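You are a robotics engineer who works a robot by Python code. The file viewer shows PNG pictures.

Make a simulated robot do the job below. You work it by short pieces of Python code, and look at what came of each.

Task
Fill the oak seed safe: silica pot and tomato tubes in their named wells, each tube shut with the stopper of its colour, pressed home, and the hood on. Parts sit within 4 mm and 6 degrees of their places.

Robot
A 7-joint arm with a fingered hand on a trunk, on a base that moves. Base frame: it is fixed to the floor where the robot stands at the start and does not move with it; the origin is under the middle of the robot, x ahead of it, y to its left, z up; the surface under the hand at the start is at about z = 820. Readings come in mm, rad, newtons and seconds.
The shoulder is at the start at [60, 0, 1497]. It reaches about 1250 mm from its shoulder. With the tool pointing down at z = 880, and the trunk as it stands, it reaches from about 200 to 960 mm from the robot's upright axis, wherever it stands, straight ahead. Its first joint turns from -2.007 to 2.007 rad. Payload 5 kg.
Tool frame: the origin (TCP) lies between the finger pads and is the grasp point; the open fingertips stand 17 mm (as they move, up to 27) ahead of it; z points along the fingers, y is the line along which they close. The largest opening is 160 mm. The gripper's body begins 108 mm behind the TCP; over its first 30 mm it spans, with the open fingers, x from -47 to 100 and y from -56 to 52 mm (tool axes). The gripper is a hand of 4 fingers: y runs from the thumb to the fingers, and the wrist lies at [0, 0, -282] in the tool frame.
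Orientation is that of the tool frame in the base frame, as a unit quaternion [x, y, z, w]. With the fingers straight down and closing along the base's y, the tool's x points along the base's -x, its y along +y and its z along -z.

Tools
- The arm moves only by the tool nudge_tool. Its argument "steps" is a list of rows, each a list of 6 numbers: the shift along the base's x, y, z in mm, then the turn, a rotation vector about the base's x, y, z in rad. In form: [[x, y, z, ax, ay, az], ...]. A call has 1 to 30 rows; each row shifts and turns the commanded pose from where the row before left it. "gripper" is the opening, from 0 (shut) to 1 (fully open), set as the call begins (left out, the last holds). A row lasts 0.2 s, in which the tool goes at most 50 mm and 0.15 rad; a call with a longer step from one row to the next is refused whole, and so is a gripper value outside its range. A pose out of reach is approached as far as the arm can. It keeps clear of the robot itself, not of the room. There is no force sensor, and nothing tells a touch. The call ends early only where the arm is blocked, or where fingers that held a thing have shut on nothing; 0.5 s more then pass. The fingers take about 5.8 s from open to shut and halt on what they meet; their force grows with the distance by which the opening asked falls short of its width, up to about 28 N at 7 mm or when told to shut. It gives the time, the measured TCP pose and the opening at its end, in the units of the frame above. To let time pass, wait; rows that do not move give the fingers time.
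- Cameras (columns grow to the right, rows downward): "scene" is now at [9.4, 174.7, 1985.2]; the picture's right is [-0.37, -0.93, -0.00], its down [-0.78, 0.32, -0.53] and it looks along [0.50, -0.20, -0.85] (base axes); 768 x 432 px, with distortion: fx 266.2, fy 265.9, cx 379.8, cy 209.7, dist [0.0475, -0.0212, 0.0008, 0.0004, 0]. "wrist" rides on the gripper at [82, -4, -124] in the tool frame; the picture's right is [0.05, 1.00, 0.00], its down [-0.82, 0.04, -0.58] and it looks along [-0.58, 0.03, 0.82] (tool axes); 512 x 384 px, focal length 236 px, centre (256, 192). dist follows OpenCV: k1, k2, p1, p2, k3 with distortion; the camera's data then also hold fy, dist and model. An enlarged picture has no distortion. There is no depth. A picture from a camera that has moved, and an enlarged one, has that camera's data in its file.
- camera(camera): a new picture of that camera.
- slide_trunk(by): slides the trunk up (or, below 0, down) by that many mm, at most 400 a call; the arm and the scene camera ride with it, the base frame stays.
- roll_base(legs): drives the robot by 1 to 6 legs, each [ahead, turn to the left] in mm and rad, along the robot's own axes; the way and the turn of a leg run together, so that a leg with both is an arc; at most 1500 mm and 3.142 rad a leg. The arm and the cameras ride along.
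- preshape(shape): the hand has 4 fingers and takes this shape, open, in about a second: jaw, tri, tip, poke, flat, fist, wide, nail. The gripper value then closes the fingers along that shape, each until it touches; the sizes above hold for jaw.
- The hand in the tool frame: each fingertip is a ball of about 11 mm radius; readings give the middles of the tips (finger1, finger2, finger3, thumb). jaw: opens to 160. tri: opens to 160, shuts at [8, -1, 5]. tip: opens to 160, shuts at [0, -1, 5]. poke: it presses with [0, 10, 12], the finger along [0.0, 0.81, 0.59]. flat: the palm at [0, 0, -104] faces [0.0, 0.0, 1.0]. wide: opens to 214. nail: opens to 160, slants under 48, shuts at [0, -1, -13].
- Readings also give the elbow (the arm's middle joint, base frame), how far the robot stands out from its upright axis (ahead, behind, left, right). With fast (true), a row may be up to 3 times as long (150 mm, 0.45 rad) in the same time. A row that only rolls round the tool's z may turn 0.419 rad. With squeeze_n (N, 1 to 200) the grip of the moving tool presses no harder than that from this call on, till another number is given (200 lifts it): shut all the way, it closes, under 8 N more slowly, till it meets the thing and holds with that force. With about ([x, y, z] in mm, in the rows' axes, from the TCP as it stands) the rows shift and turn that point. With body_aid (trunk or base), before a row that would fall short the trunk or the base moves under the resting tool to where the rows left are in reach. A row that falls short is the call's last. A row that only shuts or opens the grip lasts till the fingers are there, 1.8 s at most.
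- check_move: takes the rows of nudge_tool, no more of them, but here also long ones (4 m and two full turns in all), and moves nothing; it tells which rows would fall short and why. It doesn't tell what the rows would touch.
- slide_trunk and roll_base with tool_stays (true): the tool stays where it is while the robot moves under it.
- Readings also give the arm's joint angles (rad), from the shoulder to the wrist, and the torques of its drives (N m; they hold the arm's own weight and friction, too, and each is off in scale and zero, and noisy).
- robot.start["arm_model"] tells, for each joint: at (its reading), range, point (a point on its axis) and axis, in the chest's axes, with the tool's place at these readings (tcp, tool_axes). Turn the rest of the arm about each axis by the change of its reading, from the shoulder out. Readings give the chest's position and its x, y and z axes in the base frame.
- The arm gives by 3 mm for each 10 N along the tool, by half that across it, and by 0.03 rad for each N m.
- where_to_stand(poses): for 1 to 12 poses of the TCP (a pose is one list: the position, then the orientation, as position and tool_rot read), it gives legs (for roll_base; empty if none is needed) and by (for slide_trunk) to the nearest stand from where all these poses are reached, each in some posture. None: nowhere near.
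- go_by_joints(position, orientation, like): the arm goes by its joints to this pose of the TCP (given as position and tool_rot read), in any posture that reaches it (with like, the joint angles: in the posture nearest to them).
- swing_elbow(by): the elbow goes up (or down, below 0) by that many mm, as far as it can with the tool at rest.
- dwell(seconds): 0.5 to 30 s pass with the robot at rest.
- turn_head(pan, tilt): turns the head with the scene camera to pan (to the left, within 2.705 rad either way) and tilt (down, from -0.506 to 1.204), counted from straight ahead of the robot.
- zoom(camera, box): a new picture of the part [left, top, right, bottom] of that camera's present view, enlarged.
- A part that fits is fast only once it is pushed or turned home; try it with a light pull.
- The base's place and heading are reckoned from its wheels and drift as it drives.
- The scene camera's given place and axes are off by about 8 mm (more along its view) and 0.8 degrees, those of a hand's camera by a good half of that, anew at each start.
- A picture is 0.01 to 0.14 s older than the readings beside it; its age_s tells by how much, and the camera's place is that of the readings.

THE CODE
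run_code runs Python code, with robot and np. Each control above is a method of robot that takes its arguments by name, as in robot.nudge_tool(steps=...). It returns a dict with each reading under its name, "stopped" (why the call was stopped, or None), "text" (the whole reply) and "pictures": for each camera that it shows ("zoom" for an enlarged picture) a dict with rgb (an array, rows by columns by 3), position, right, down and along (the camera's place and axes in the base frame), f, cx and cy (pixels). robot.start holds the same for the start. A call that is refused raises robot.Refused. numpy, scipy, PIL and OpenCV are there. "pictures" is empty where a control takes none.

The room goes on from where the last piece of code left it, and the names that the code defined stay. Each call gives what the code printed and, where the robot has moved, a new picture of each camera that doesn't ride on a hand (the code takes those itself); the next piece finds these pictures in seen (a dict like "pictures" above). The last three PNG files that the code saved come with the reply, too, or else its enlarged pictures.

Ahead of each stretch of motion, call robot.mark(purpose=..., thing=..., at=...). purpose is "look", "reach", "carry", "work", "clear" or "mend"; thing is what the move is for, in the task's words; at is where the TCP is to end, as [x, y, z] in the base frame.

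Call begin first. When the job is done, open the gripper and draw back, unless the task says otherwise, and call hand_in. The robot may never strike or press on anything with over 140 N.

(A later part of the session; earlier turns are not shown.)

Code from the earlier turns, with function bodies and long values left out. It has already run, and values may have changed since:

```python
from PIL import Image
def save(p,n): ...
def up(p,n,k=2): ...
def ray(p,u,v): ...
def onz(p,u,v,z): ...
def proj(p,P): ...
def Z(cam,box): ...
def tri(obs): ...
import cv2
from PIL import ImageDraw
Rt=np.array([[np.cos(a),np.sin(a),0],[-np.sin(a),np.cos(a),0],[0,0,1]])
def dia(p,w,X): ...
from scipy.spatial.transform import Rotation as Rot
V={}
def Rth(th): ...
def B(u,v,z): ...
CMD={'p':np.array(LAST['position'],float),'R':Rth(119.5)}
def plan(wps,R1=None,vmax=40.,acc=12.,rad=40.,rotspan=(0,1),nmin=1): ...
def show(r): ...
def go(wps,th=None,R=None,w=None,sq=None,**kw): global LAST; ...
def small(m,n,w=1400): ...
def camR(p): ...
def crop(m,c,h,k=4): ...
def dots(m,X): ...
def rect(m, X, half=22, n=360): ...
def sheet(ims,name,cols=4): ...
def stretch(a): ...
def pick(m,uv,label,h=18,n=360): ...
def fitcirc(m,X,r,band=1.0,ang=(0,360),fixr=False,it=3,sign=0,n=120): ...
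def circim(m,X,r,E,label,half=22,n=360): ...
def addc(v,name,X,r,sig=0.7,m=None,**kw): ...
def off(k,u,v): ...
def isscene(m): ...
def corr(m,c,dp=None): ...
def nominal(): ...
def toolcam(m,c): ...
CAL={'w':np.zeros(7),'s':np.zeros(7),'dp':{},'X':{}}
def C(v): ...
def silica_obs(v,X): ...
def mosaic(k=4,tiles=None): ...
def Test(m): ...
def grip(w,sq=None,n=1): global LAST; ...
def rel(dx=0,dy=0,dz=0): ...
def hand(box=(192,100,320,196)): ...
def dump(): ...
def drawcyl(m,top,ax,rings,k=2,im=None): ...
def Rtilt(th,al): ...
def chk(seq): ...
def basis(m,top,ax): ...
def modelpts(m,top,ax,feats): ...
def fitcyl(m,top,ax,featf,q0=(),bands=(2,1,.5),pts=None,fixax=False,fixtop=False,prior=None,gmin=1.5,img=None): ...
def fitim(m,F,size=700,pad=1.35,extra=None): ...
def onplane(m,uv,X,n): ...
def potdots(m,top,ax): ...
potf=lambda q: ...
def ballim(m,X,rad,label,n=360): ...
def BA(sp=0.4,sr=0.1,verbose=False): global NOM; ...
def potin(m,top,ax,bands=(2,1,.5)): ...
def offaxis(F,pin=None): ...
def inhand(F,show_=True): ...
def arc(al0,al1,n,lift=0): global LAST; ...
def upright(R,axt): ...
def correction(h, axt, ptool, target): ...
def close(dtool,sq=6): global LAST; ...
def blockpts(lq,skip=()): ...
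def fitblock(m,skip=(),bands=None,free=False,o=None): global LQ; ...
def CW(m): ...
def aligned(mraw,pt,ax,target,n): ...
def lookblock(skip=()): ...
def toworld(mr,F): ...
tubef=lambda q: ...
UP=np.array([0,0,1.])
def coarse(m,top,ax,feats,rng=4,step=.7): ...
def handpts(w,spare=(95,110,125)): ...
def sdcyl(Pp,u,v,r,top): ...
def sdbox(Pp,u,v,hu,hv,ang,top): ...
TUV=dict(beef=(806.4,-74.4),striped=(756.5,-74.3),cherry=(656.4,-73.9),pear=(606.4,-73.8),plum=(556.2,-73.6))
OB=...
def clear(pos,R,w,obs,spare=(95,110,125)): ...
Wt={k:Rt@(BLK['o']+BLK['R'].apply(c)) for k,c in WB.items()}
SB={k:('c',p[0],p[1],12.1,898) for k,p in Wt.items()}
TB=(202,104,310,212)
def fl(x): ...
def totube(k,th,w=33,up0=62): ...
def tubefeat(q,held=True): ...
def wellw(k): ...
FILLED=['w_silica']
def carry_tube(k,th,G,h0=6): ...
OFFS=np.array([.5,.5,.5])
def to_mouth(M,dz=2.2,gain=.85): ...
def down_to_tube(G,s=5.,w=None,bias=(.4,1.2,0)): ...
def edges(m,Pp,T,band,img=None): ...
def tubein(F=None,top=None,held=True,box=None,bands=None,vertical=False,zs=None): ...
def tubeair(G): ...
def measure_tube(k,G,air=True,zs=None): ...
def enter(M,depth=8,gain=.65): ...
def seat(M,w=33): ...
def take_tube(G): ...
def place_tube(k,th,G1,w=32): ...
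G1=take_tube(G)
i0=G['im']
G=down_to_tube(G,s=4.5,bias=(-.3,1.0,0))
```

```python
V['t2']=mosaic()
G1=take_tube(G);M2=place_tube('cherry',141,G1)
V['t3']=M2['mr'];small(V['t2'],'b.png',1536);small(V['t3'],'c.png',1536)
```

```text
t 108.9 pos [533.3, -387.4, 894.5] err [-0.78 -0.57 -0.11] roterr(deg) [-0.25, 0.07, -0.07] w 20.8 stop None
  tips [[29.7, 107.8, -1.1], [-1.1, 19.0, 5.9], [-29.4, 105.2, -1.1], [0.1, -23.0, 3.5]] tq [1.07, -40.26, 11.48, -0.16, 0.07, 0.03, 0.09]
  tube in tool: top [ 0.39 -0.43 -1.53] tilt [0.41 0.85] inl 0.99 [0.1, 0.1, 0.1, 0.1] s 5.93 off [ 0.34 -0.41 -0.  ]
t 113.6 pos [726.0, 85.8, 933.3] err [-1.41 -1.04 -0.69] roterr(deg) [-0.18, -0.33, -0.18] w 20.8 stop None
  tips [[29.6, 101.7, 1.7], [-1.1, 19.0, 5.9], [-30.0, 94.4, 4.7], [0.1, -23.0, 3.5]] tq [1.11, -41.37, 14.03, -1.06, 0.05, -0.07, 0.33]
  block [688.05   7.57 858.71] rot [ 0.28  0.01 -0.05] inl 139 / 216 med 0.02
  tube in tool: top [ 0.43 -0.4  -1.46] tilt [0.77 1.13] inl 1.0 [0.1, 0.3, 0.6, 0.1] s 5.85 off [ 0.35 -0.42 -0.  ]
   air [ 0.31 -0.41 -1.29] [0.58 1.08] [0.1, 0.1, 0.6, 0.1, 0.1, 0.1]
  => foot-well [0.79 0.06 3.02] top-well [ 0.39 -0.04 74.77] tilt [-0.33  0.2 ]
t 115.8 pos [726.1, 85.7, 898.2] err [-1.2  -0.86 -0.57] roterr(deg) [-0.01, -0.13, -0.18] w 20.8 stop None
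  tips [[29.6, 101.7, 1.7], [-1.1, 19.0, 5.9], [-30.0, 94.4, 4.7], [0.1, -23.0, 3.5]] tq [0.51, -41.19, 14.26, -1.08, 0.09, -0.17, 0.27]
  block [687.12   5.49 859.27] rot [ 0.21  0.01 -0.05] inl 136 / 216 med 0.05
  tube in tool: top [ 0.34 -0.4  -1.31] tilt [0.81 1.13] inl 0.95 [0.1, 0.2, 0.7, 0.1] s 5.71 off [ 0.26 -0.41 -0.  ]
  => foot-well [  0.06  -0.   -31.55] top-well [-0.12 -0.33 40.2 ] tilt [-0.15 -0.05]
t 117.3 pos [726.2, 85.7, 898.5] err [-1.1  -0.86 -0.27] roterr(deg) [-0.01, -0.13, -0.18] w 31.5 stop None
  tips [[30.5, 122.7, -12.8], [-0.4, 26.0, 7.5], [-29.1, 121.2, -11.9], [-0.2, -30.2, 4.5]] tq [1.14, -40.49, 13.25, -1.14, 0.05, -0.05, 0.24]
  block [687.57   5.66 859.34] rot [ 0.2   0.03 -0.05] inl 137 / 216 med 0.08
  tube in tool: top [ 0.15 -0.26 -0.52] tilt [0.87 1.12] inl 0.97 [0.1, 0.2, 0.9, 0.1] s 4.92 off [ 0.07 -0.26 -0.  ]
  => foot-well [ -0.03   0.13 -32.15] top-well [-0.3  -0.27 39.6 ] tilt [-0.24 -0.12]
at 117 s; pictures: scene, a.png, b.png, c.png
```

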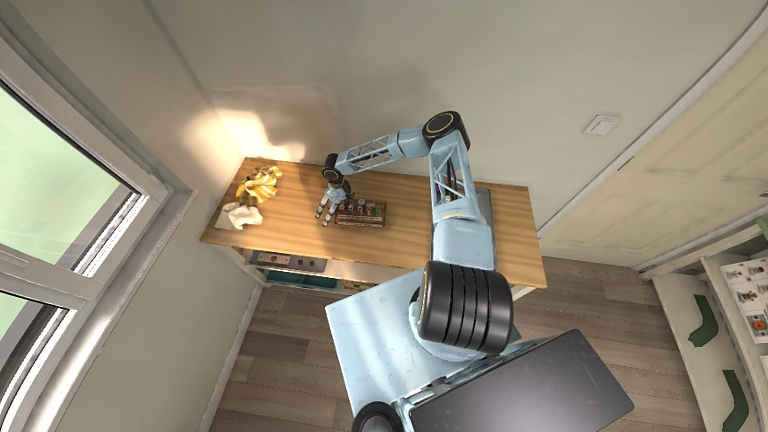

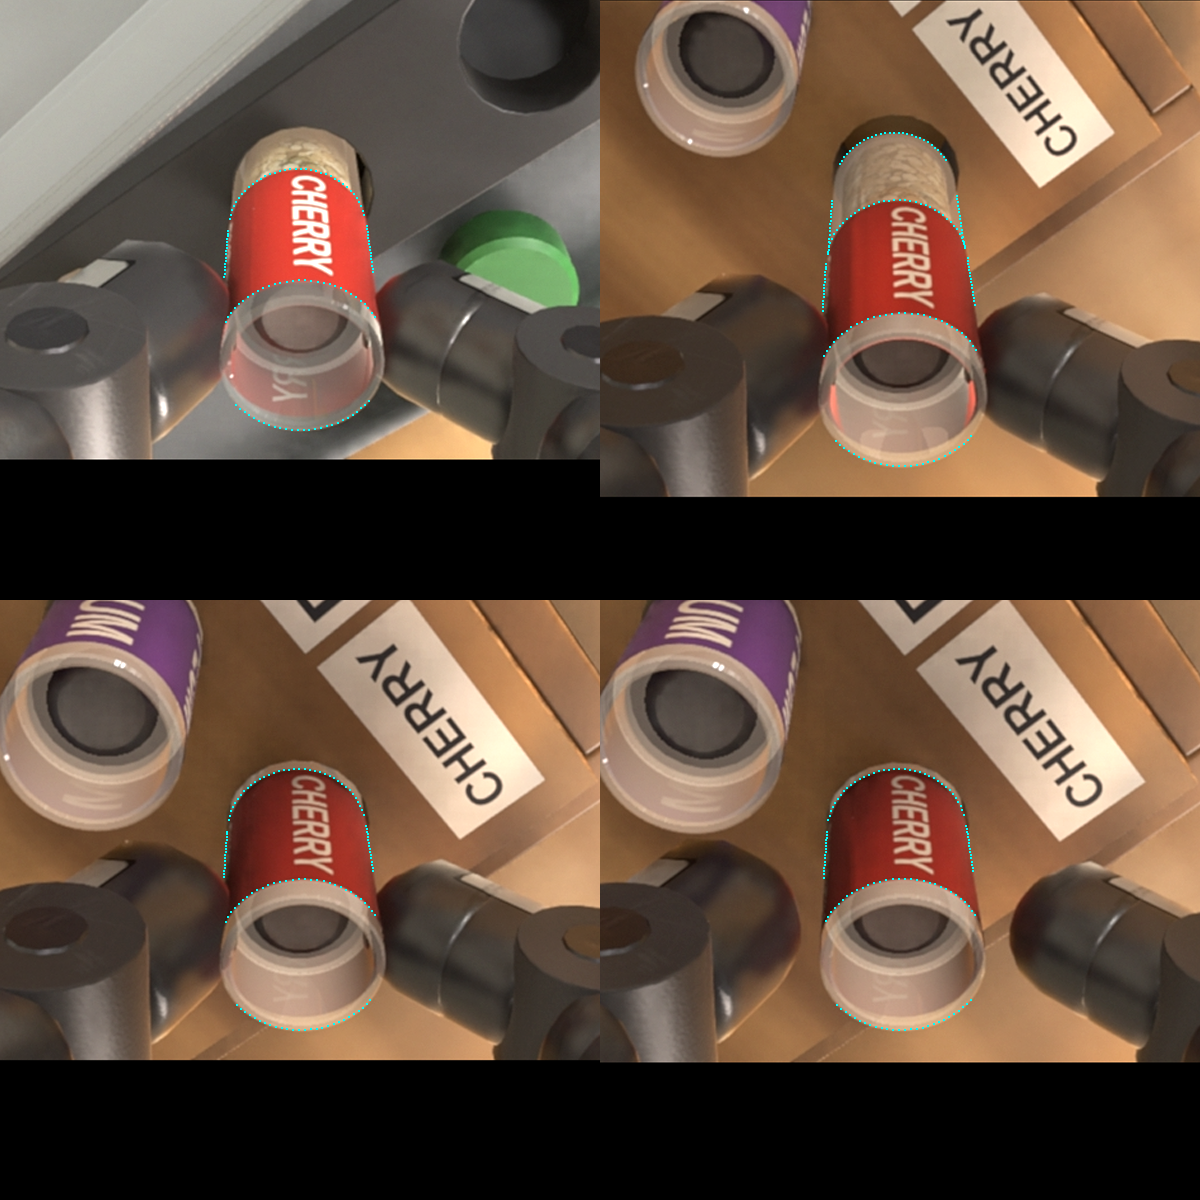

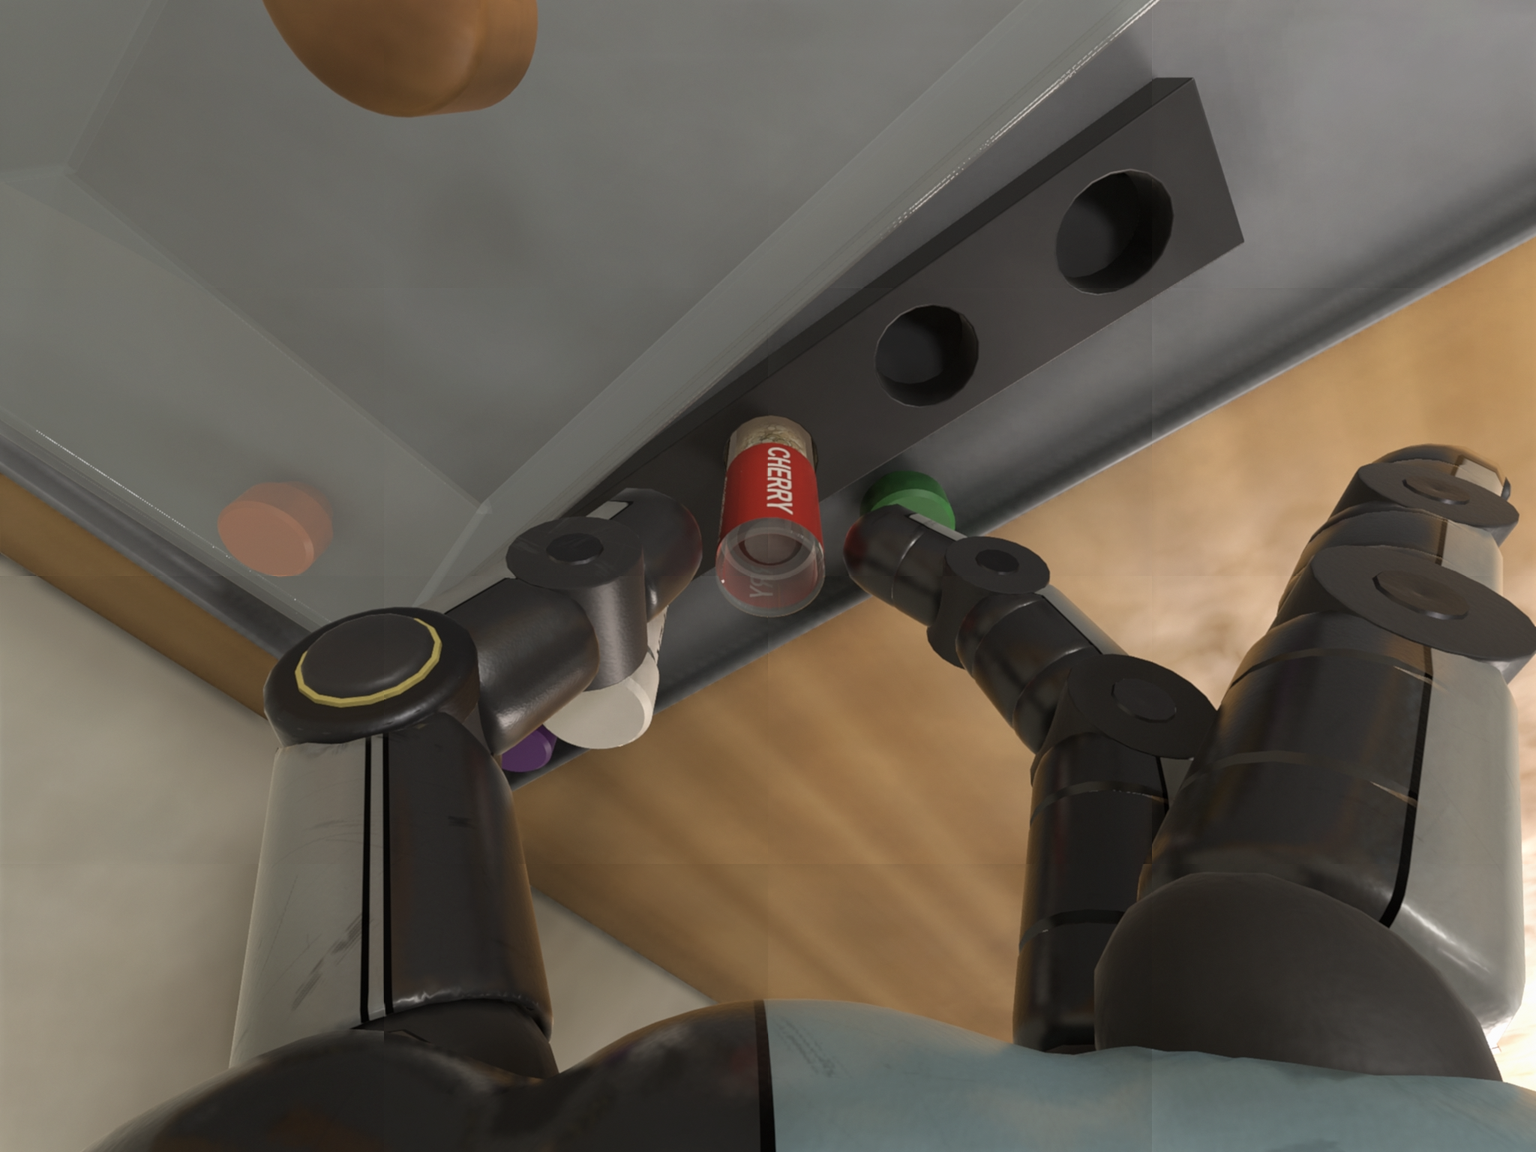

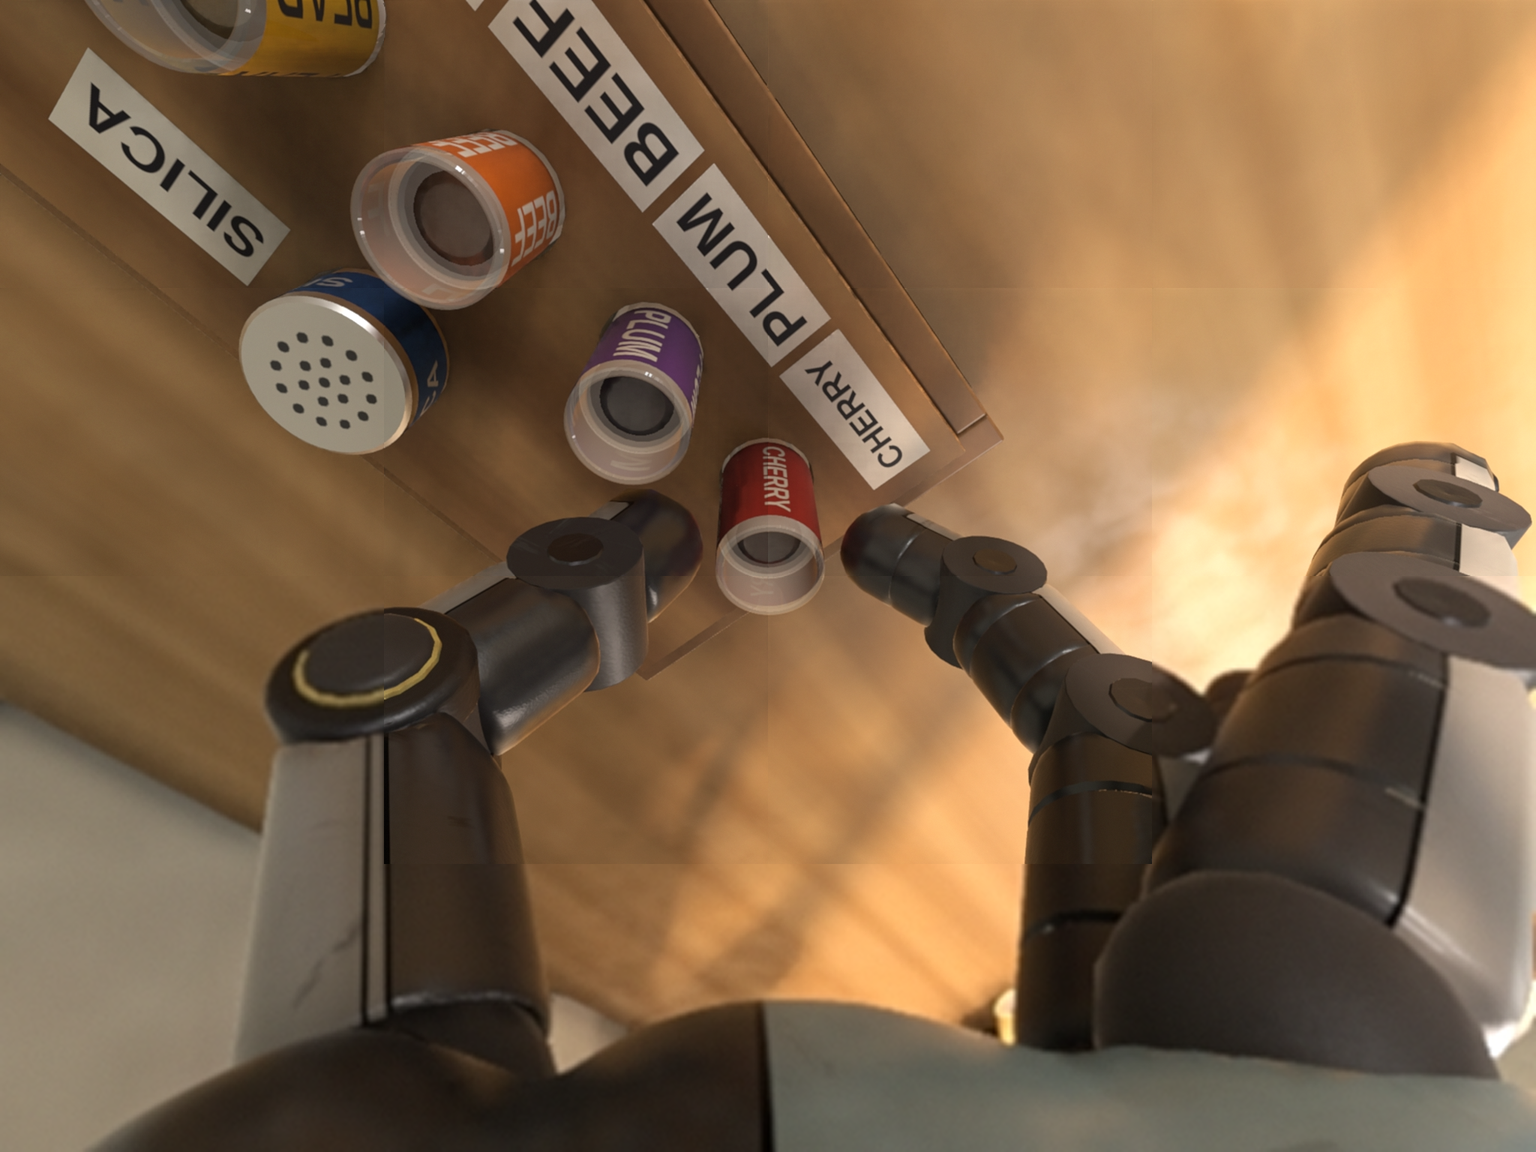

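```python
def tmap(m,u0,u1,v0,v1,z,s=4):
    uu=u1-(np.arange(int((u1-u0)*s))+.5)/s;vv=v1-(np.arange(int((v1-v0)*s))+.5)/s
    Pp=np.stack([uu[:,None]+0*vv,vv+0*uu[:,None],np.full((len(uu),len(vv)),z)],-1)@Rt;uv=(proj(m,Pp)-.5).astype(np.float32)
    a=cv2.remap(m['rgb'],uv[...,0],uv[...,1],cv2.INTER_CUBIC);im=Image.fromarray((255*(a/255)**.7).astype(np.uint8));d=ImageDraw.Draw(im)
    for u in range(int(np.ceil(u0/20))*20,int(u1),20):
        d.text((0,(u1-u)*s-5),str(u),fill='yellow')
        for v in range(int(np.ceil(v0/20))*20,int(v1),20): x,y=(v1-v)*s,(u1-u)*s;d.rectangle([x-1,y-1,x,y],fill='yellow');d.text((x-8,0),str(v),fill='yellow')
    return im
sheet([tmap(C(v),730,870,-110,10,z) for z in (838.6,832) for v in ('z4','s1','m1')],'a.png',3)
sheet([tmap(C(v),560,700,-110,10,z) for z in (838.6,832) for v in ('z5','t2','m1')],'b.png',3)
sheet([tmap(C('start'),360,540,-330,-120,832,3),tmap(C('start'),360,540,-330,-120,844.4,3)],'c.png',2)
```

```text
at 117 s; pictures: a.png, b.png, c.png
```

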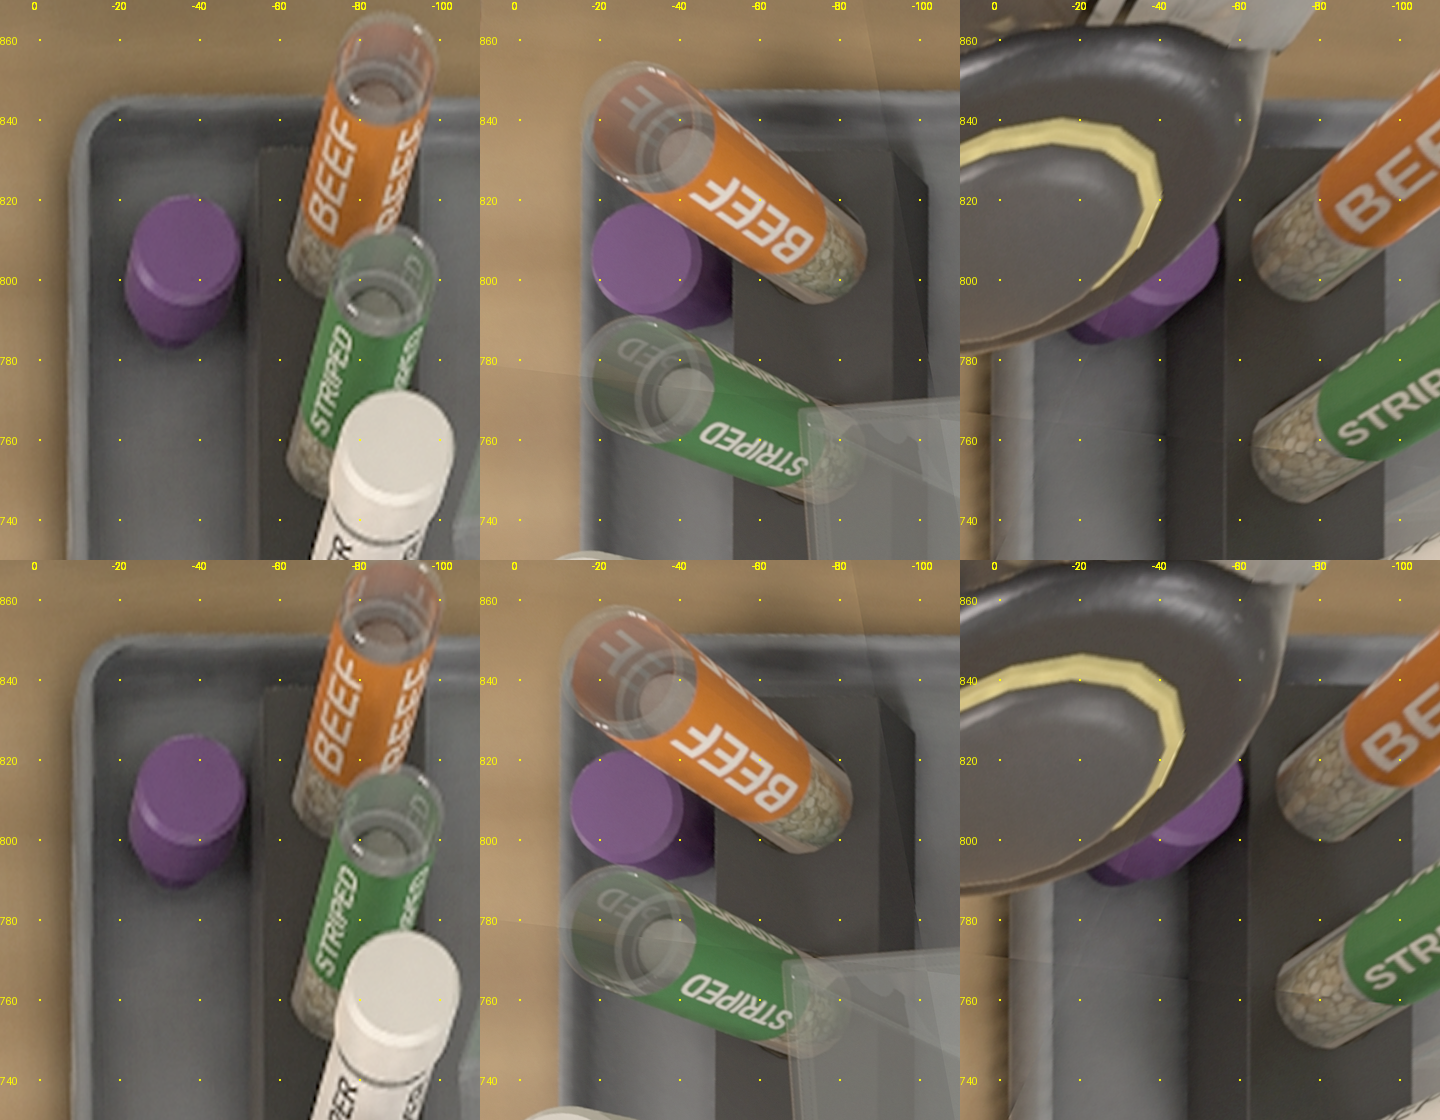

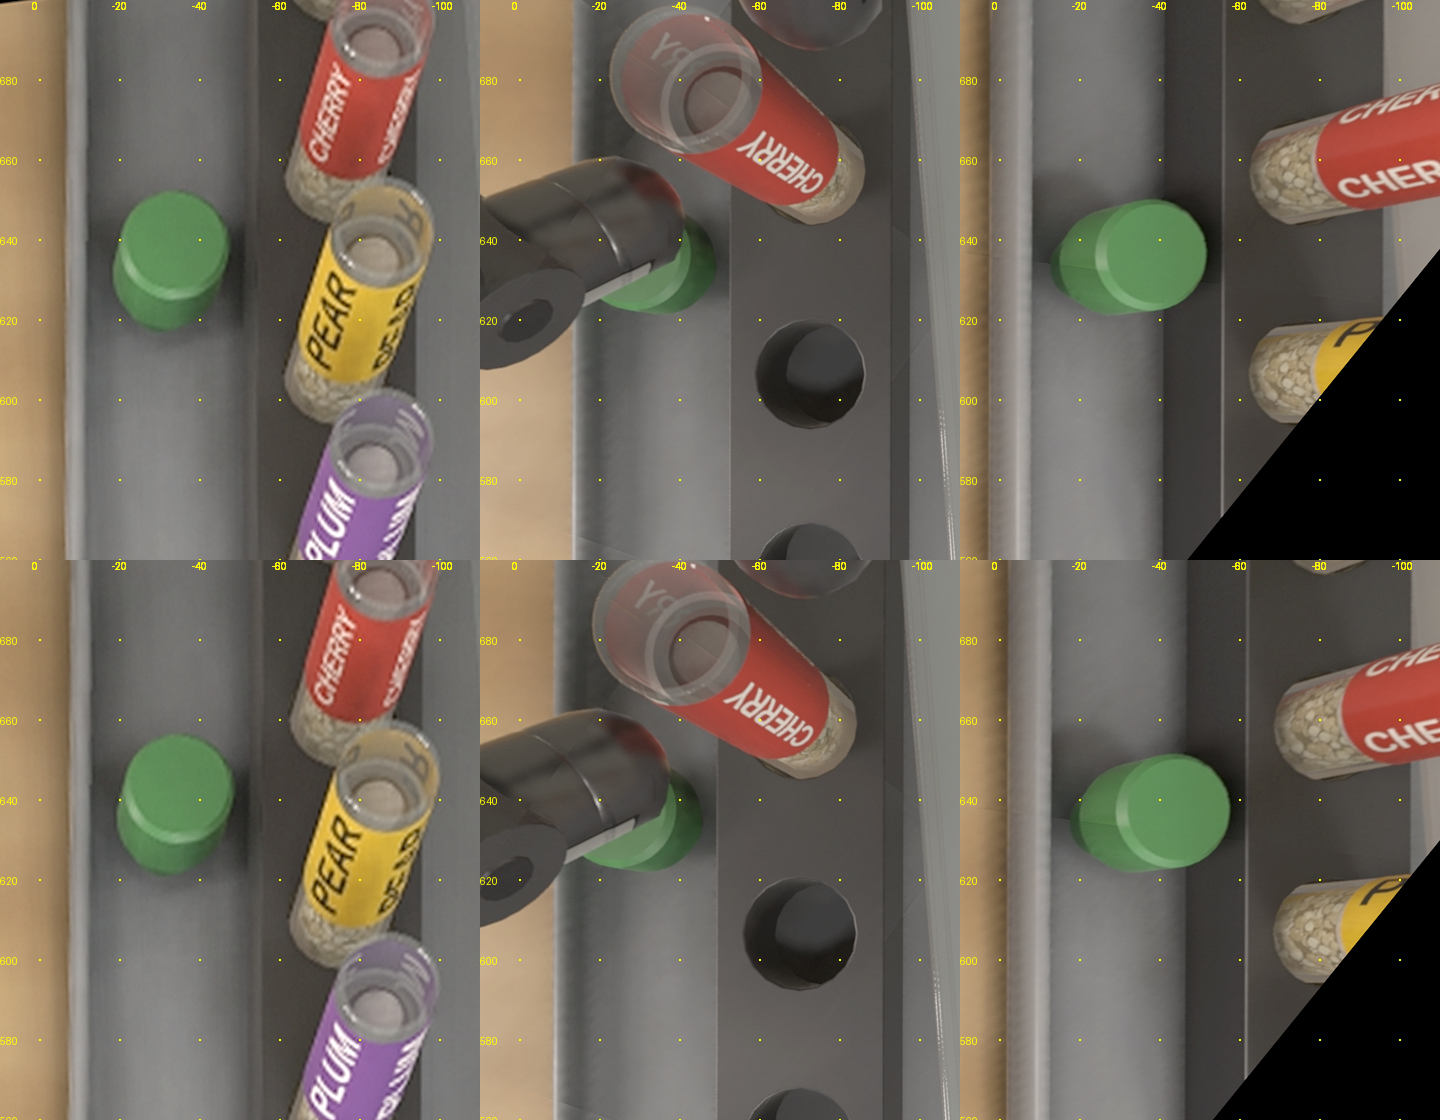

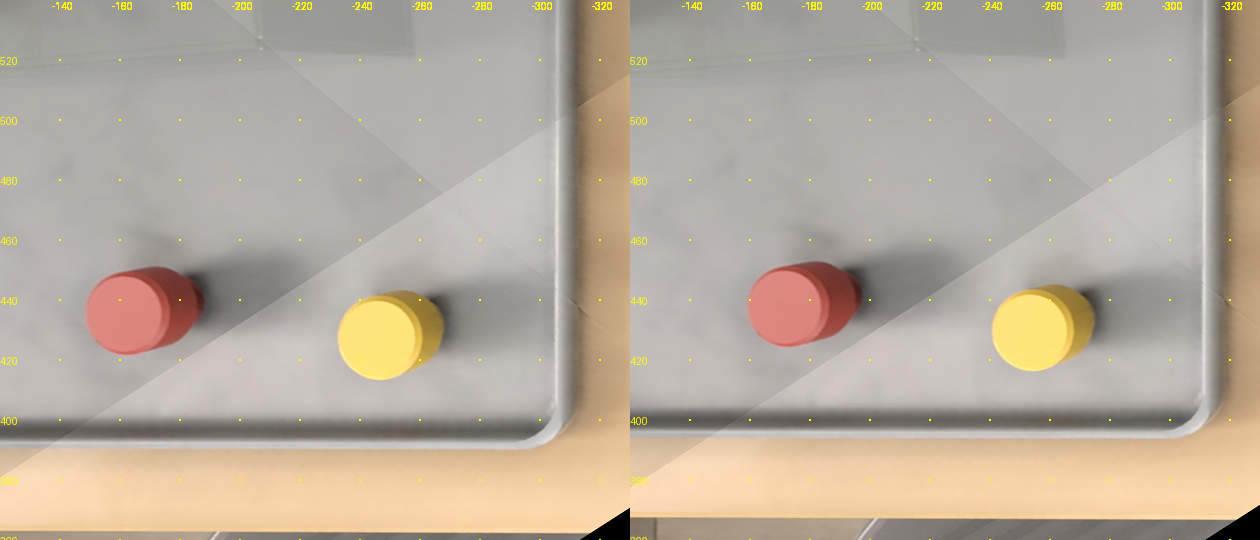

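```python
SUV=dict(red=(438.5,-173),yellow=(430,-254),orange=(794.3,-143.2),purple=(802.9,-35.8),green=(635.4,-32.8))
OB['rack']=('b',681.5,-74.5,150,20,0,840.5)
OB.update(rimL=('b',620,-10.5,230,3,0,831),rimF=('b',849,-160,3,150,0,831),rimN=('b',393,-160,3,150,0,831),rimR=('b',620,-309,230,3,0,831))
for k,(u,v) in SUV.items(): OB[k]=('c',u,v,13.5,846)
for k,ths in dict(red=[120,140,160],yellow=[120,140,160],green=[140,150,160,165,170,175,180],purple=[150,155,160,163,166,169,172],orange=[40,50,55,60,65,70,75,80,85,90]).items():
    ob={a:b for a,b in OB.items() if a!=k and not (k=='orange' and a=='purple')}
    for tilt in (0,-2.5):
        Rr=lambda th:Rth(th)*Rot.from_euler('x',tilt,degrees=True)
        print(k,tilt,'open',[(th,*clear([*SUV[k],844.2],Rr(th),34,ob,(122,))) for th in ths])
        print('      shut',[(th,*clear([*SUV[k],844.2],Rr(th),23,ob,(122,110,100))) for th in ths])
print((Rth(140)*Rot.from_euler('x',-2.5,degrees=True)).apply([0,100,0]))
```

```text
red 0 open [(120, 15.6, 'rimN'), (140, 11.4, 'hood'), (160, 2.8, 'hood')]
      shut [(120, 9.9, 'rimN'), (140, 2.2, 'rimN'), (160, 7.8, 'hood')]
red -2.5 open [(120, 19.6, 'rimN'), (140, 9.8, 'hood'), (160, 0.7, 'hood')]
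      shut [(120, 12.3, 'rimN'), (140, 5.7, 'rimN'), (160, 5.7, 'hood')]
yellow 0 open [(120, 11.3, 'rimN'), (140, 4.6, 'rimN'), (160, 0.7, 'rimN')]
      shut [(120, 3.0, 'rimN'), (140, 8.2, 'rimN'), (160, 4.9, 'rimN')]
yellow -2.5 open [(120, 11.6, 'rimN'), (140, 5.1, 'rimN'), (160, 1.4, 'rimN')]
      shut [(120, 6.3, 'rimN'), (140, 8.7, 'rimN'), (160, 5.3, 'rimN')]
green 0 open [(140, -10.3, 'rack'), (150, -6.1, 'rack'), (160, -3.2, 'pepper'), (165, -4.7, 'pepper'), (170, -1.6, 'pepper'), (175, 3.7, 'pepper'), (180, 8.4, 'rimL')]
      shut [(140, -6.8, 'rack'), (150, -3.4, 'rack'), (160, 0.5, 'rack'), (165, 0.5, 'pepper'), (170, -1.5, 'rack'), (175, -10.4, 'rack'), (180, -10.7, 'rack')]
green -2.5 open [(140, -10.2, 'rack'), (150, -6.4, 'rack'), (160, -5.6, 'pepper'), (165, -7.0, 'pepper'), (170, -2.7, 'pepper'), (175, 3.5, 'pepper'), (180, 7.9, 'rimL')]
      shut [(140, -7.1, 'rack'), (150, -3.6, 'rack'), (160, -0.5, 'pepper'), (165, -2.0, 'pepper'), (170, -0.4, 'rack'), (175, -6.3, 'rack'), (180, -6.3, 'rack')]
purple 0 open [(150, -9.1, 'rack'), (155, -6.8, 'rack'), (160, -4.4, 'rack'), (163, -3.0, 'rack'), (166, -1.5, 'rack'), (169, 0.1, 'rack'), (172, -2.9, 'pepper')]
      shut [(150, -6.4, 'rack'), (155, -4.5, 'rack'), (160, -2.5, 'rack'), (163, -1.3, 'rack'), (166, -0.1, 'rack'), (169, -2.7, 'rack'), (172, -8.1, 'rack')]
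purple -2.5 open [(150, -9.1, 'rack'), (155, -7.0, 'rack'), (160, -4.6, 'rack'), (163, -3.1, 'rack'), (166, -1.5, 'rack'), (169, 0.1, 'rack'), (172, -2.4, 'pepper')]
      shut [(150, -6.5, 'rack'), (155, -4.7, 'rack'), (160, -2.7, 'rack'), (163, -1.5, 'rack'), (166, -0.2, 'rack'), (169, -1.4, 'rack'), (172, -5.5, 'rack')]
orange 0 open [(40, -17.0, 'wall'), (50, -12.2, 'hood'), (55, -10.3, 'hood'), (60, -9.6, 'hood'), (65, -6.1, 'hood'), (70, -3.2, 'hood'), (75, 1.0, 'hood'), (80, 5.3, 'rack'), (85, 5.0, 'rack'), (90, 4.9, 'rack')]
      shut [(40, -17.0, 'wall'), (50, -10.3, 'hood'), (55, -9.7, 'hood'), (60, -6.5, 'hood'), (65, -5.2, 'hood'), (70, -1.0, 'hood'), (75, -1.2, 'rimF'), (80, -0.3, 'rack'), (85, -2.6, 'rack'), (90, 0.3, 'rack')]
orange -2.5 open [(40, -17.7, 'hood'), (50, -13.4, 'hood'), (55, -13.1, 'hood'), (60, -10.6, 'hood'), (65, -8.9, 'hood'), (70, -4.0, 'hood'), (75, 0.2, 'hood'), (80, 5.9, 'hood'), (85, 6.3, 'rack'), (90, 6.2, 'rack')]
      shut [(40, -16.5, 'wall'), (50, -12.9, 'hood'), (55, -10.9, 'hood'), (60, -8.9, 'hood'), (65, -6.2, 'hood'), (70, -2.9, 'hood'), (75, 2.0, 'hood'), (80, 0.7, 'rack'), (85, -1.3, 'rack'), (90, 1.3, 'rack')]
[-34.99  93.58   4.36]
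at 117 s; pictures: none, as the robot has not moved
```

```python
def RR(th,al,be=-2.5): return Rth(th)*Rot.from_euler('x',be,degrees=True)*Rot.from_euler('y',al,degrees=True)
def clearpin(uvz,R,w,ob,spare): return clear(np.array(uvz)-Rt@R.apply([0,0,4.8]),R,w,ob,spare)
OB['table']=('b',635,300,266,900,0,819.5);OB['tray']=('b',620,-160,228,150,0,823.3)
for k,ths in dict(red=range(120,150,5),yellow=range(110,150,5),green=range(165,196,2),purple=range(165,192,2),orange=range(70,112,2)).items():
    ob={a:b for a,b in OB.items() if a!=k and not (k=='orange' and a=='purple') and not (k=='yellow' and a=='red')};out=[]
    for th in ths:
        for al in ((0,) if k in('red','yellow') else (0,5,10,14,18,22)):
            a=clearpin([*SUV[k],841],RR(th,al),34,ob,(122,));b_=clearpin([*SUV[k],841],RR(th,al),23,ob,(122,112,104));out.append((min(a[0],b_[0]+1),th,al,a,b_))
    out.sort(reverse=True);print(k,*out[:5],sep='\n   ')
SB2={k:('c',p[0],p[1],13.5,915.5) for k,p in Wt.items()};SB2['w_silica']=SB['w_silica']
for k in ('w_beef','w_plum'):
    for al in (0,14): print(k,al,[(th,*clearpin([*Wt[k][:2],909],RR(th,al),36,{a:b for a,b in SB2.items() if a!=k},(94,108,122))) for th in (45,55,135,145,160,180)])
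```

```text
red
   (4.2, 145, 0, (4.2, 'tray'), (4.4, 'tray'))
   (4.2, 140, 0, (4.2, 'tray'), (4.4, 'tray'))
   (4.2, 135, 0, (4.2, 'tray'), (4.4, 'tray'))
   (4.2, 130, 0, (4.2, 'tray'), (4.4, 'tray'))
   (4.2, 125, 0, (4.2, 'tray'), (4.4, 'tray'))
yellow
   (4.2, 145, 0, (4.2, 'tray'), (4.4, 'tray'))
   (4.2, 140, 0, (4.2, 'tray'), (4.4, 'tray'))
   (4.2, 135, 0, (4.2, 'tray'), (4.4, 'tray'))
   (4.2, 130, 0, (4.2, 'tray'), (4.4, 'tray'))
   (4.2, 125, 0, (4.2, 'tray'), (4.4, 'tray'))
green
   (4.2, 177, 14, (4.2, 'tray'), (3.9, 'rimL'))
   (4.2, 175, 18, (4.2, 'tray'), (4.4, 'tray'))
   (4.2, 175, 14, (4.2, 'tray'), (4.4, 'tray'))
   (4.2, 175, 10, (4.2, 'tray'), (3.2, 'rack'))
   (4.2, 173, 18, (4.2, 'tray'), (4.4, 'tray'))
purple
   (2.4, 173, 22, (2.4, 'rack'), (1.9, 'pepper'))
   (2.1, 173, 18, (2.4, 'rack'), (1.1, 'pepper'))
   (1.4, 173, 14, (2.3, 'rack'), (0.4, 'pepper'))
   (1.4, 171, 22, (1.4, 'rack'), (2.2, 'rack'))
   (1.3, 171, 18, (1.3, 'rack'), (2.2, 'rack'))
orange
   (4.2, 106, 10, (4.2, 'tray'), (3.2, 'rack'))
   (4.2, 104, 10, (4.2, 'tray'), (3.7, 'rack'))
   (4.2, 102, 10, (4.2, 'tray'), (4.4, 'rack'))
   (4.2, 100, 10, (4.2, 'tray'), (4.4, 'tray'))
   (4.2, 98, 10, (4.2, 'tray'), (4.4, 'tray'))
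w_beef 0 [(45, 6.4, 'w_pear'), (55, 0.8, 'w_pear'), (135, 2.7, 'w_pear'), (145, 8.2, 'w_pear'), (160, 13.9, 'w_silica'), (180, 13.0, 'w_silica')]
w_beef 14 [(45, 3.9, 'w_pear'), (55, -1.5, 'w_pear'), (135, 3.0, 'w_pear'), (145, 8.4, 'w_pear'), (160, 13.9, 'w_silica'), (180, 13.0, 'w_silica')]
w_plum 0 [(45, 6.4, 'w_beef'), (55, 0.8, 'w_beef'), (135, 2.7, 'w_beef'), (145, 8.2, 'w_beef'), (160, 16.0, 'w_beef'), (180, 25.6, 'w_beef')]
w_plum 14 [(45, 3.9, 'w_beef'), (55, -1.5, 'w_beef'), (135, 3.0, 'w_beef'), (145, 8.4, 'w_beef'), (160, 16.2, 'w_beef'), (180, 25.8, 'w_beef')]
at 117 s; pictures: none, as the robot has not moved
```

```python
PS=np.array([0,-.2,4.8])
def tostopper(k,R,w=36,up0=62,zt=965,hover=26):
    t=B(*SUV[k],840.5)-R.apply(PS)
    robot.mark(purpose='reach',thing=k+' stopper',at=fl(t))
    go([rel(0,0,up0),[t[0],t[1],zt],t+[0,0,hover]],R=R,w=w,rad=[30,30],vmax=45,acc=9,rotspan=(.08,.75))
tostopper('red',RR(135,0),up0=72)
h=hand((208,96,304,192));mt=toolcam(h,CAL['w']);axt=CMD['R'].inv().apply(UP)
def stopfeat(q,held=False):
    a=50 if held else 80
    return [('ring',0,q[0],-110,110),('ring',q[1],13.5,-a,a),('ring',q[2],13.5,-a,a),('ring',q[1],13.5,120 if held else 100,240 if held else 260)]+([] if held else [('sil',3,12,13.5)])
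t0=coarse(mt,PS+axt*(5.4-26),axt,stopfeat([12,1.5,14]),rng=6,step=.5)
S0=fitcyl(mt,t0,axt,stopfeat,[12,1.5,14],fixax=True,bands=(1,.7,.4,.3));print(S0['top'],S0['q'],S0['inl'],S0['res'],toworld(h,S0)['top'],B(*SUV['red'],845.9))
fitim(mt,S0,700,1.6).save('a.png')
```

```text
t 122.2 pos [294.5, -366.1, 871.4] err [-1.96  0.41  0.1 ] roterr(deg) [0.06, -0.1, -0.1] w 36.3 stop None
  tips [[30.0, 124.2, -13.5], [0.3, 29.4, 6.3], [-30.5, 123.4, -15.3], [-0.2, -30.0, 3.9]] tq [1.51, -35.62, 8.37, 2.69, -0.04, -0.04, 0.27]
[-1.47 -0.45 24.11] [12.03  1.63 13.17] 0.9903381642512077 [0.2, 0.0, 0.2, 0.3, 0.2] [ 296.19 -365.88  845.39] [ 296.46 -366.5   845.9 ]
at 122 s; pictures: scene, a.png
```

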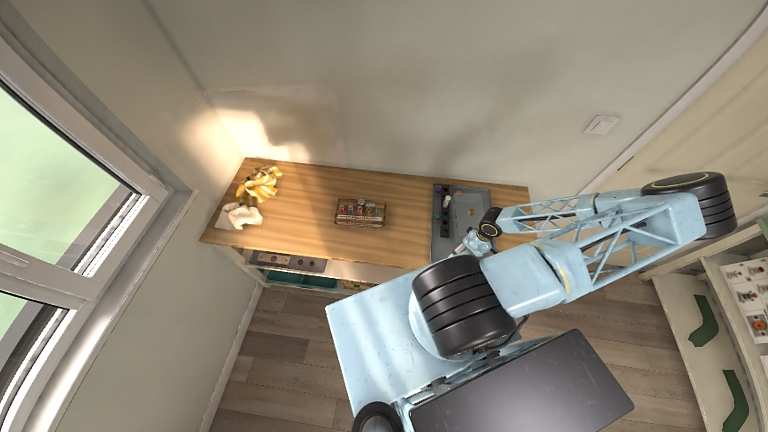

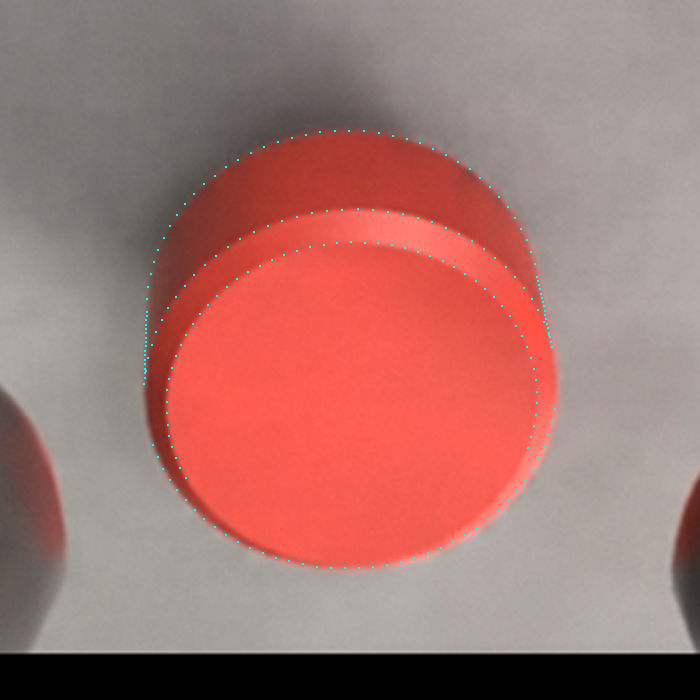

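```python
SQ=[12.03,1.6,13.15];SBX=(213,130,299,216)
def stopin(S=None,top=None,held=True,box=None,vertical=False,rng=4):
    h=hand(box or SBX);mt=toolcam(h,CAL['w']);ax=S['ax'] if S else CMD['R'].inv().apply(UP);ti=np.array(S['top'] if S else top,float)
    t0=coarse(mt,ti,ax,stopfeat(SQ,held),rng=rng,step=.4)
    G=fitcyl(mt,t0,ax,lambda q:stopfeat(SQ,held),bands=(1,.7,.4,.3),fixax=vertical,gmin=.8)
    s,o=offaxis(G,PS);print('  stopper in tool: top',G['top'],'tilt(world)',np.degrees(CMD['R'].apply(G['ax'])[:2]),'inl',round(G['inl'],2),G['res'],'s',s,'off',o)
    G.update(im=fitim(mt,G,600,2),h=h,mt=mt);return G
def down_to_stopper(S,s=6.,bias=(0,0,0)):
    ax=CMD['R'].inv().apply(UP);q=CMD['p']+CMD['R'].apply(S['top']-(PS+ax*s)-bias)
    go([q+[0,0,19],q],acc=4,vmax=9,rad=5);return stopin(top=PS+ax*s,held=False,vertical=True)
m=C('s1');Sp=fitcyl(m,CAL['X']['pepper'],UP,lambda q:stopfeat(SQ)+[('ring',q[0],12.25,-55,55),('ring',q[0]+37.6,12.25,-60,60)],[17.2],fixax=True,bands=(1,.6,.4));print('pepper',Sp['top'],Sp['q'],Sp['res'])
S1=down_to_stopper(S0,bias=(-.3,.3,0))
o=offaxis(S1,PS)[1];assert S1['inl']>.7 and abs(o[0])<2.5
close(o*.85);S2=stopin(S1)
sheet([fitim(m,Sp,600),S1['im'],S2['im']],'a.png',3)
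```

```text
pepper [ 577.98 -412.85  911.92] [17.13] [0.3, 0.2, 0.0, 0.1, 0.2, 0.2, 0.5]
t 123.7 pos [296.1, -367.4, 846.8] err [-1.42 -1.49  0.81] roterr(deg) [0.06, -0.1, -0.1] w 36.3 stop None
  tips [[30.0, 124.2, -13.5], [0.3, 29.4, 6.3], [-30.5, 123.4, -15.3], [-0.2, -30.0, 3.9]] tq [2.31, -36.01, 8.12, 2.55, 0.08, -0.03, 0.14]
  stopper in tool: top [ 0.73  0.55 -0.23] tilt(world) [ 0. -0.] inl 0.96 [0.3, 0.0, 0.2, 0.2, 0.2] s 5.06 off [0.73 0.53 0.02]
t 125.6 pos [295.8, -367.0, 846.1] err [-1.   -1.36  0.11] roterr(deg) [0.06, -0.1, -0.1] w 23.9 stop None
  tips [[29.9, 100.8, 1.5], [-0.2, 21.1, 5.8], [-29.5, 102.1, 0.8], [0.2, -25.3, 4.5]] tq [0.64, -35.07, 7.17, 3.04, 0.04, -0.1, 0.34]
  stopper in tool: top [ 0.52 -0.11 -0.91] tilt(world) [ 0.38 -0.49] inl 0.98 [0.0, 0.2, 0.2, 0.2] s 5.71 off [ 0.54 -0.11 -0.01]
at 126 s; pictures: scene, a.png
```

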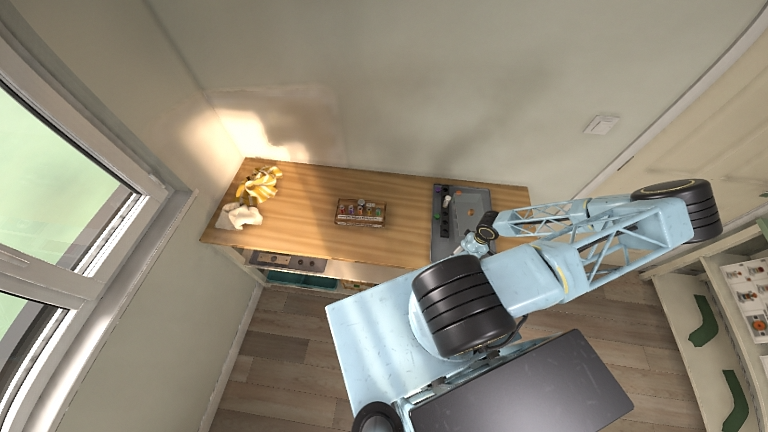

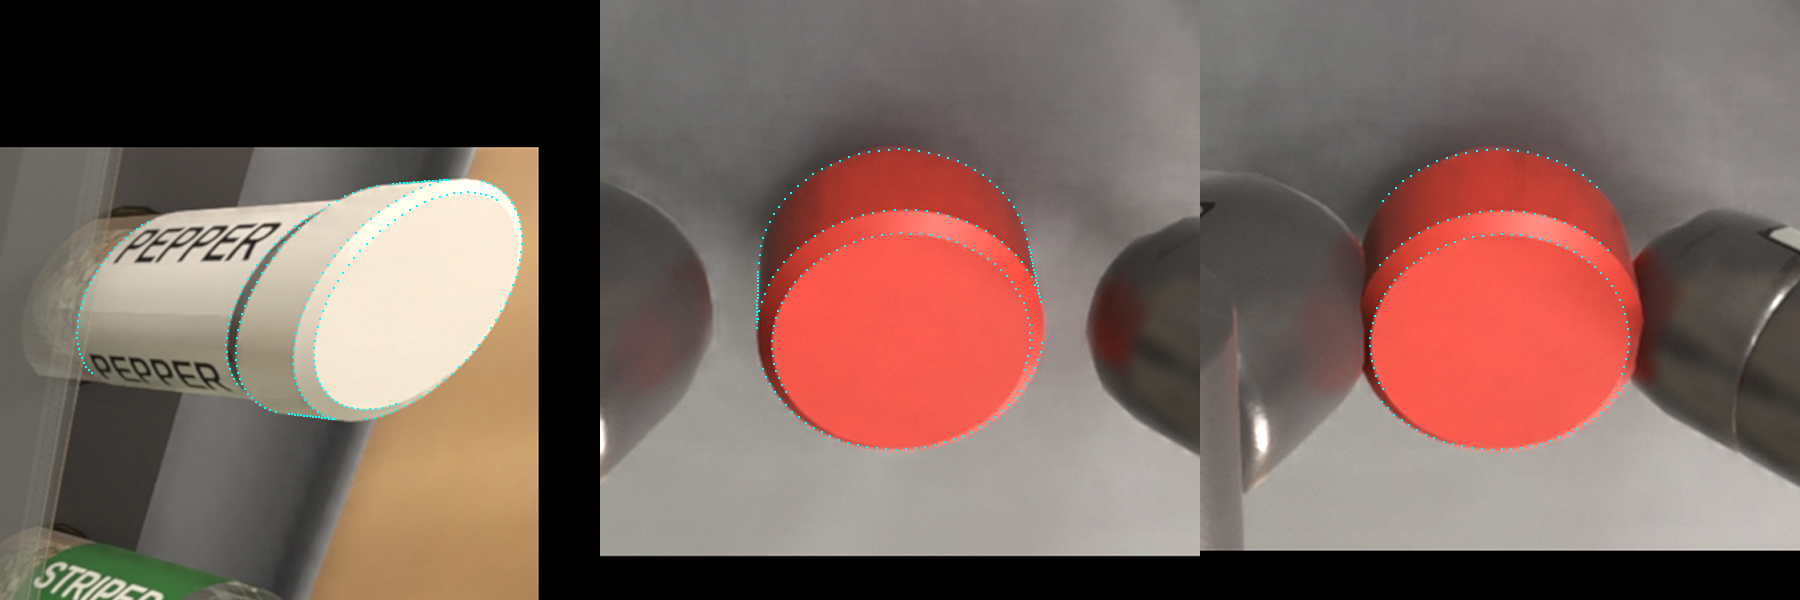

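```python
def measure_stop(k,S,held=True,lift=0.,freez=False):
    mr,m,Bk=lookblock(tuple(FILLED));S=stopin(S,held=held);Sw=toworld(mr,S)
    h=hand(TB);mw=CW(h);W_=Bk['W']['w_'+k];n=Bk['n'];t0=W_+n*(39.7+lift);gap=(Sw['top']-t0)@n
    ft=[('ring',37.6,12.25,-75,75),('sil',18,36,12.25)]+([('ring',0,12.25,-50,50)] if gap>21 else [])
    T=fitcyl(mw,t0,n,lambda q:ft,fixax=True,bands=(1.3,.8,.4),prior=lambda tp,a,q:((tp-t0)@n)/(5 if freez else .02))
    e=Sw['top']-24*Sw['ax']-(T['top']+n*3.25);e=e-n*(e@n)+UP*(e@n);et=Sw['top']-T['top'];et=et-n*(et@n)+UP*(et@n)
    print('  tube-well',(T['top']-t0),round(T['inl'],2),'=> plug-rim',e,'cap-label',et,'tilt',np.degrees(Sw['ax']-n)[:2],'cap over deck',round((Sw['top']-W_)@n,2))
    ex=proj(mw,modelpts(mw,Sw['top'],Sw['ax'],stopfeat(SQ,True))[0])
    return dict(k=k,mr=mr,Bk=Bk,S=S,Sw=Sw,T=T,e=e,et=et,h=h,im=fitim(mw,T,600,1.5,extra=ex))
def carry_stop(col,k,R,S,zt=965):
    R2=upright(R,S['ax']);q=wellw(k)+[0,0,72]-R2.apply(S['top'])+OFFS
    robot.mark(purpose='carry',thing=col+' stopper',at=fl(q-[0,0,15]))
    p=CMD['p'];go([[p[0],p[1],zt],[q[0],q[1],968],q],R=R2,rad=[25,25],vmax=42,acc=7,rotspan=(.2,.85))
    return measure_stop(k,S)
M=carry_stop('red','cherry',RR(155,0),S2);M['im'].save('a.png');up(M['h'],'b.png',2)
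```

```text
t 130.8 pos [725.8, 86.8, 929.9] err [-1.77  0.1   0.04] roterr(deg) [0.15, -0.33, -0.24] w 24.0 stop None
  tips [[29.6, 95.0, 4.1], [-0.2, 21.1, 5.8], [-29.8, 95.6, 4.7], [0.2, -25.3, 4.5]] tq [1.52, -42.09, 13.89, -0.84, -0.07, -0.24, 0.33]
  block [687.05   7.29 858.31] rot [ 0.27  0.14 -0.09] inl 112 / 216 med 0.01
  stopper in tool: top [ 0.32 -0.15 -0.63] tilt(world) [-0.27  0.36] inl 0.91 [0.0, 0.2, 0.5, 0.2] s 5.42 off [ 0.35 -0.18 -0.01]
  tube-well [-0.24 -0.16 -0.01] 0.86 => plug-rim [0.79 0.51 4.46] cap-label [ 0.47  0.68 31.71] tilt [-0.78  0.41] cap over deck 71.41
at 131 s; pictures: scene, a.png, b.png
```

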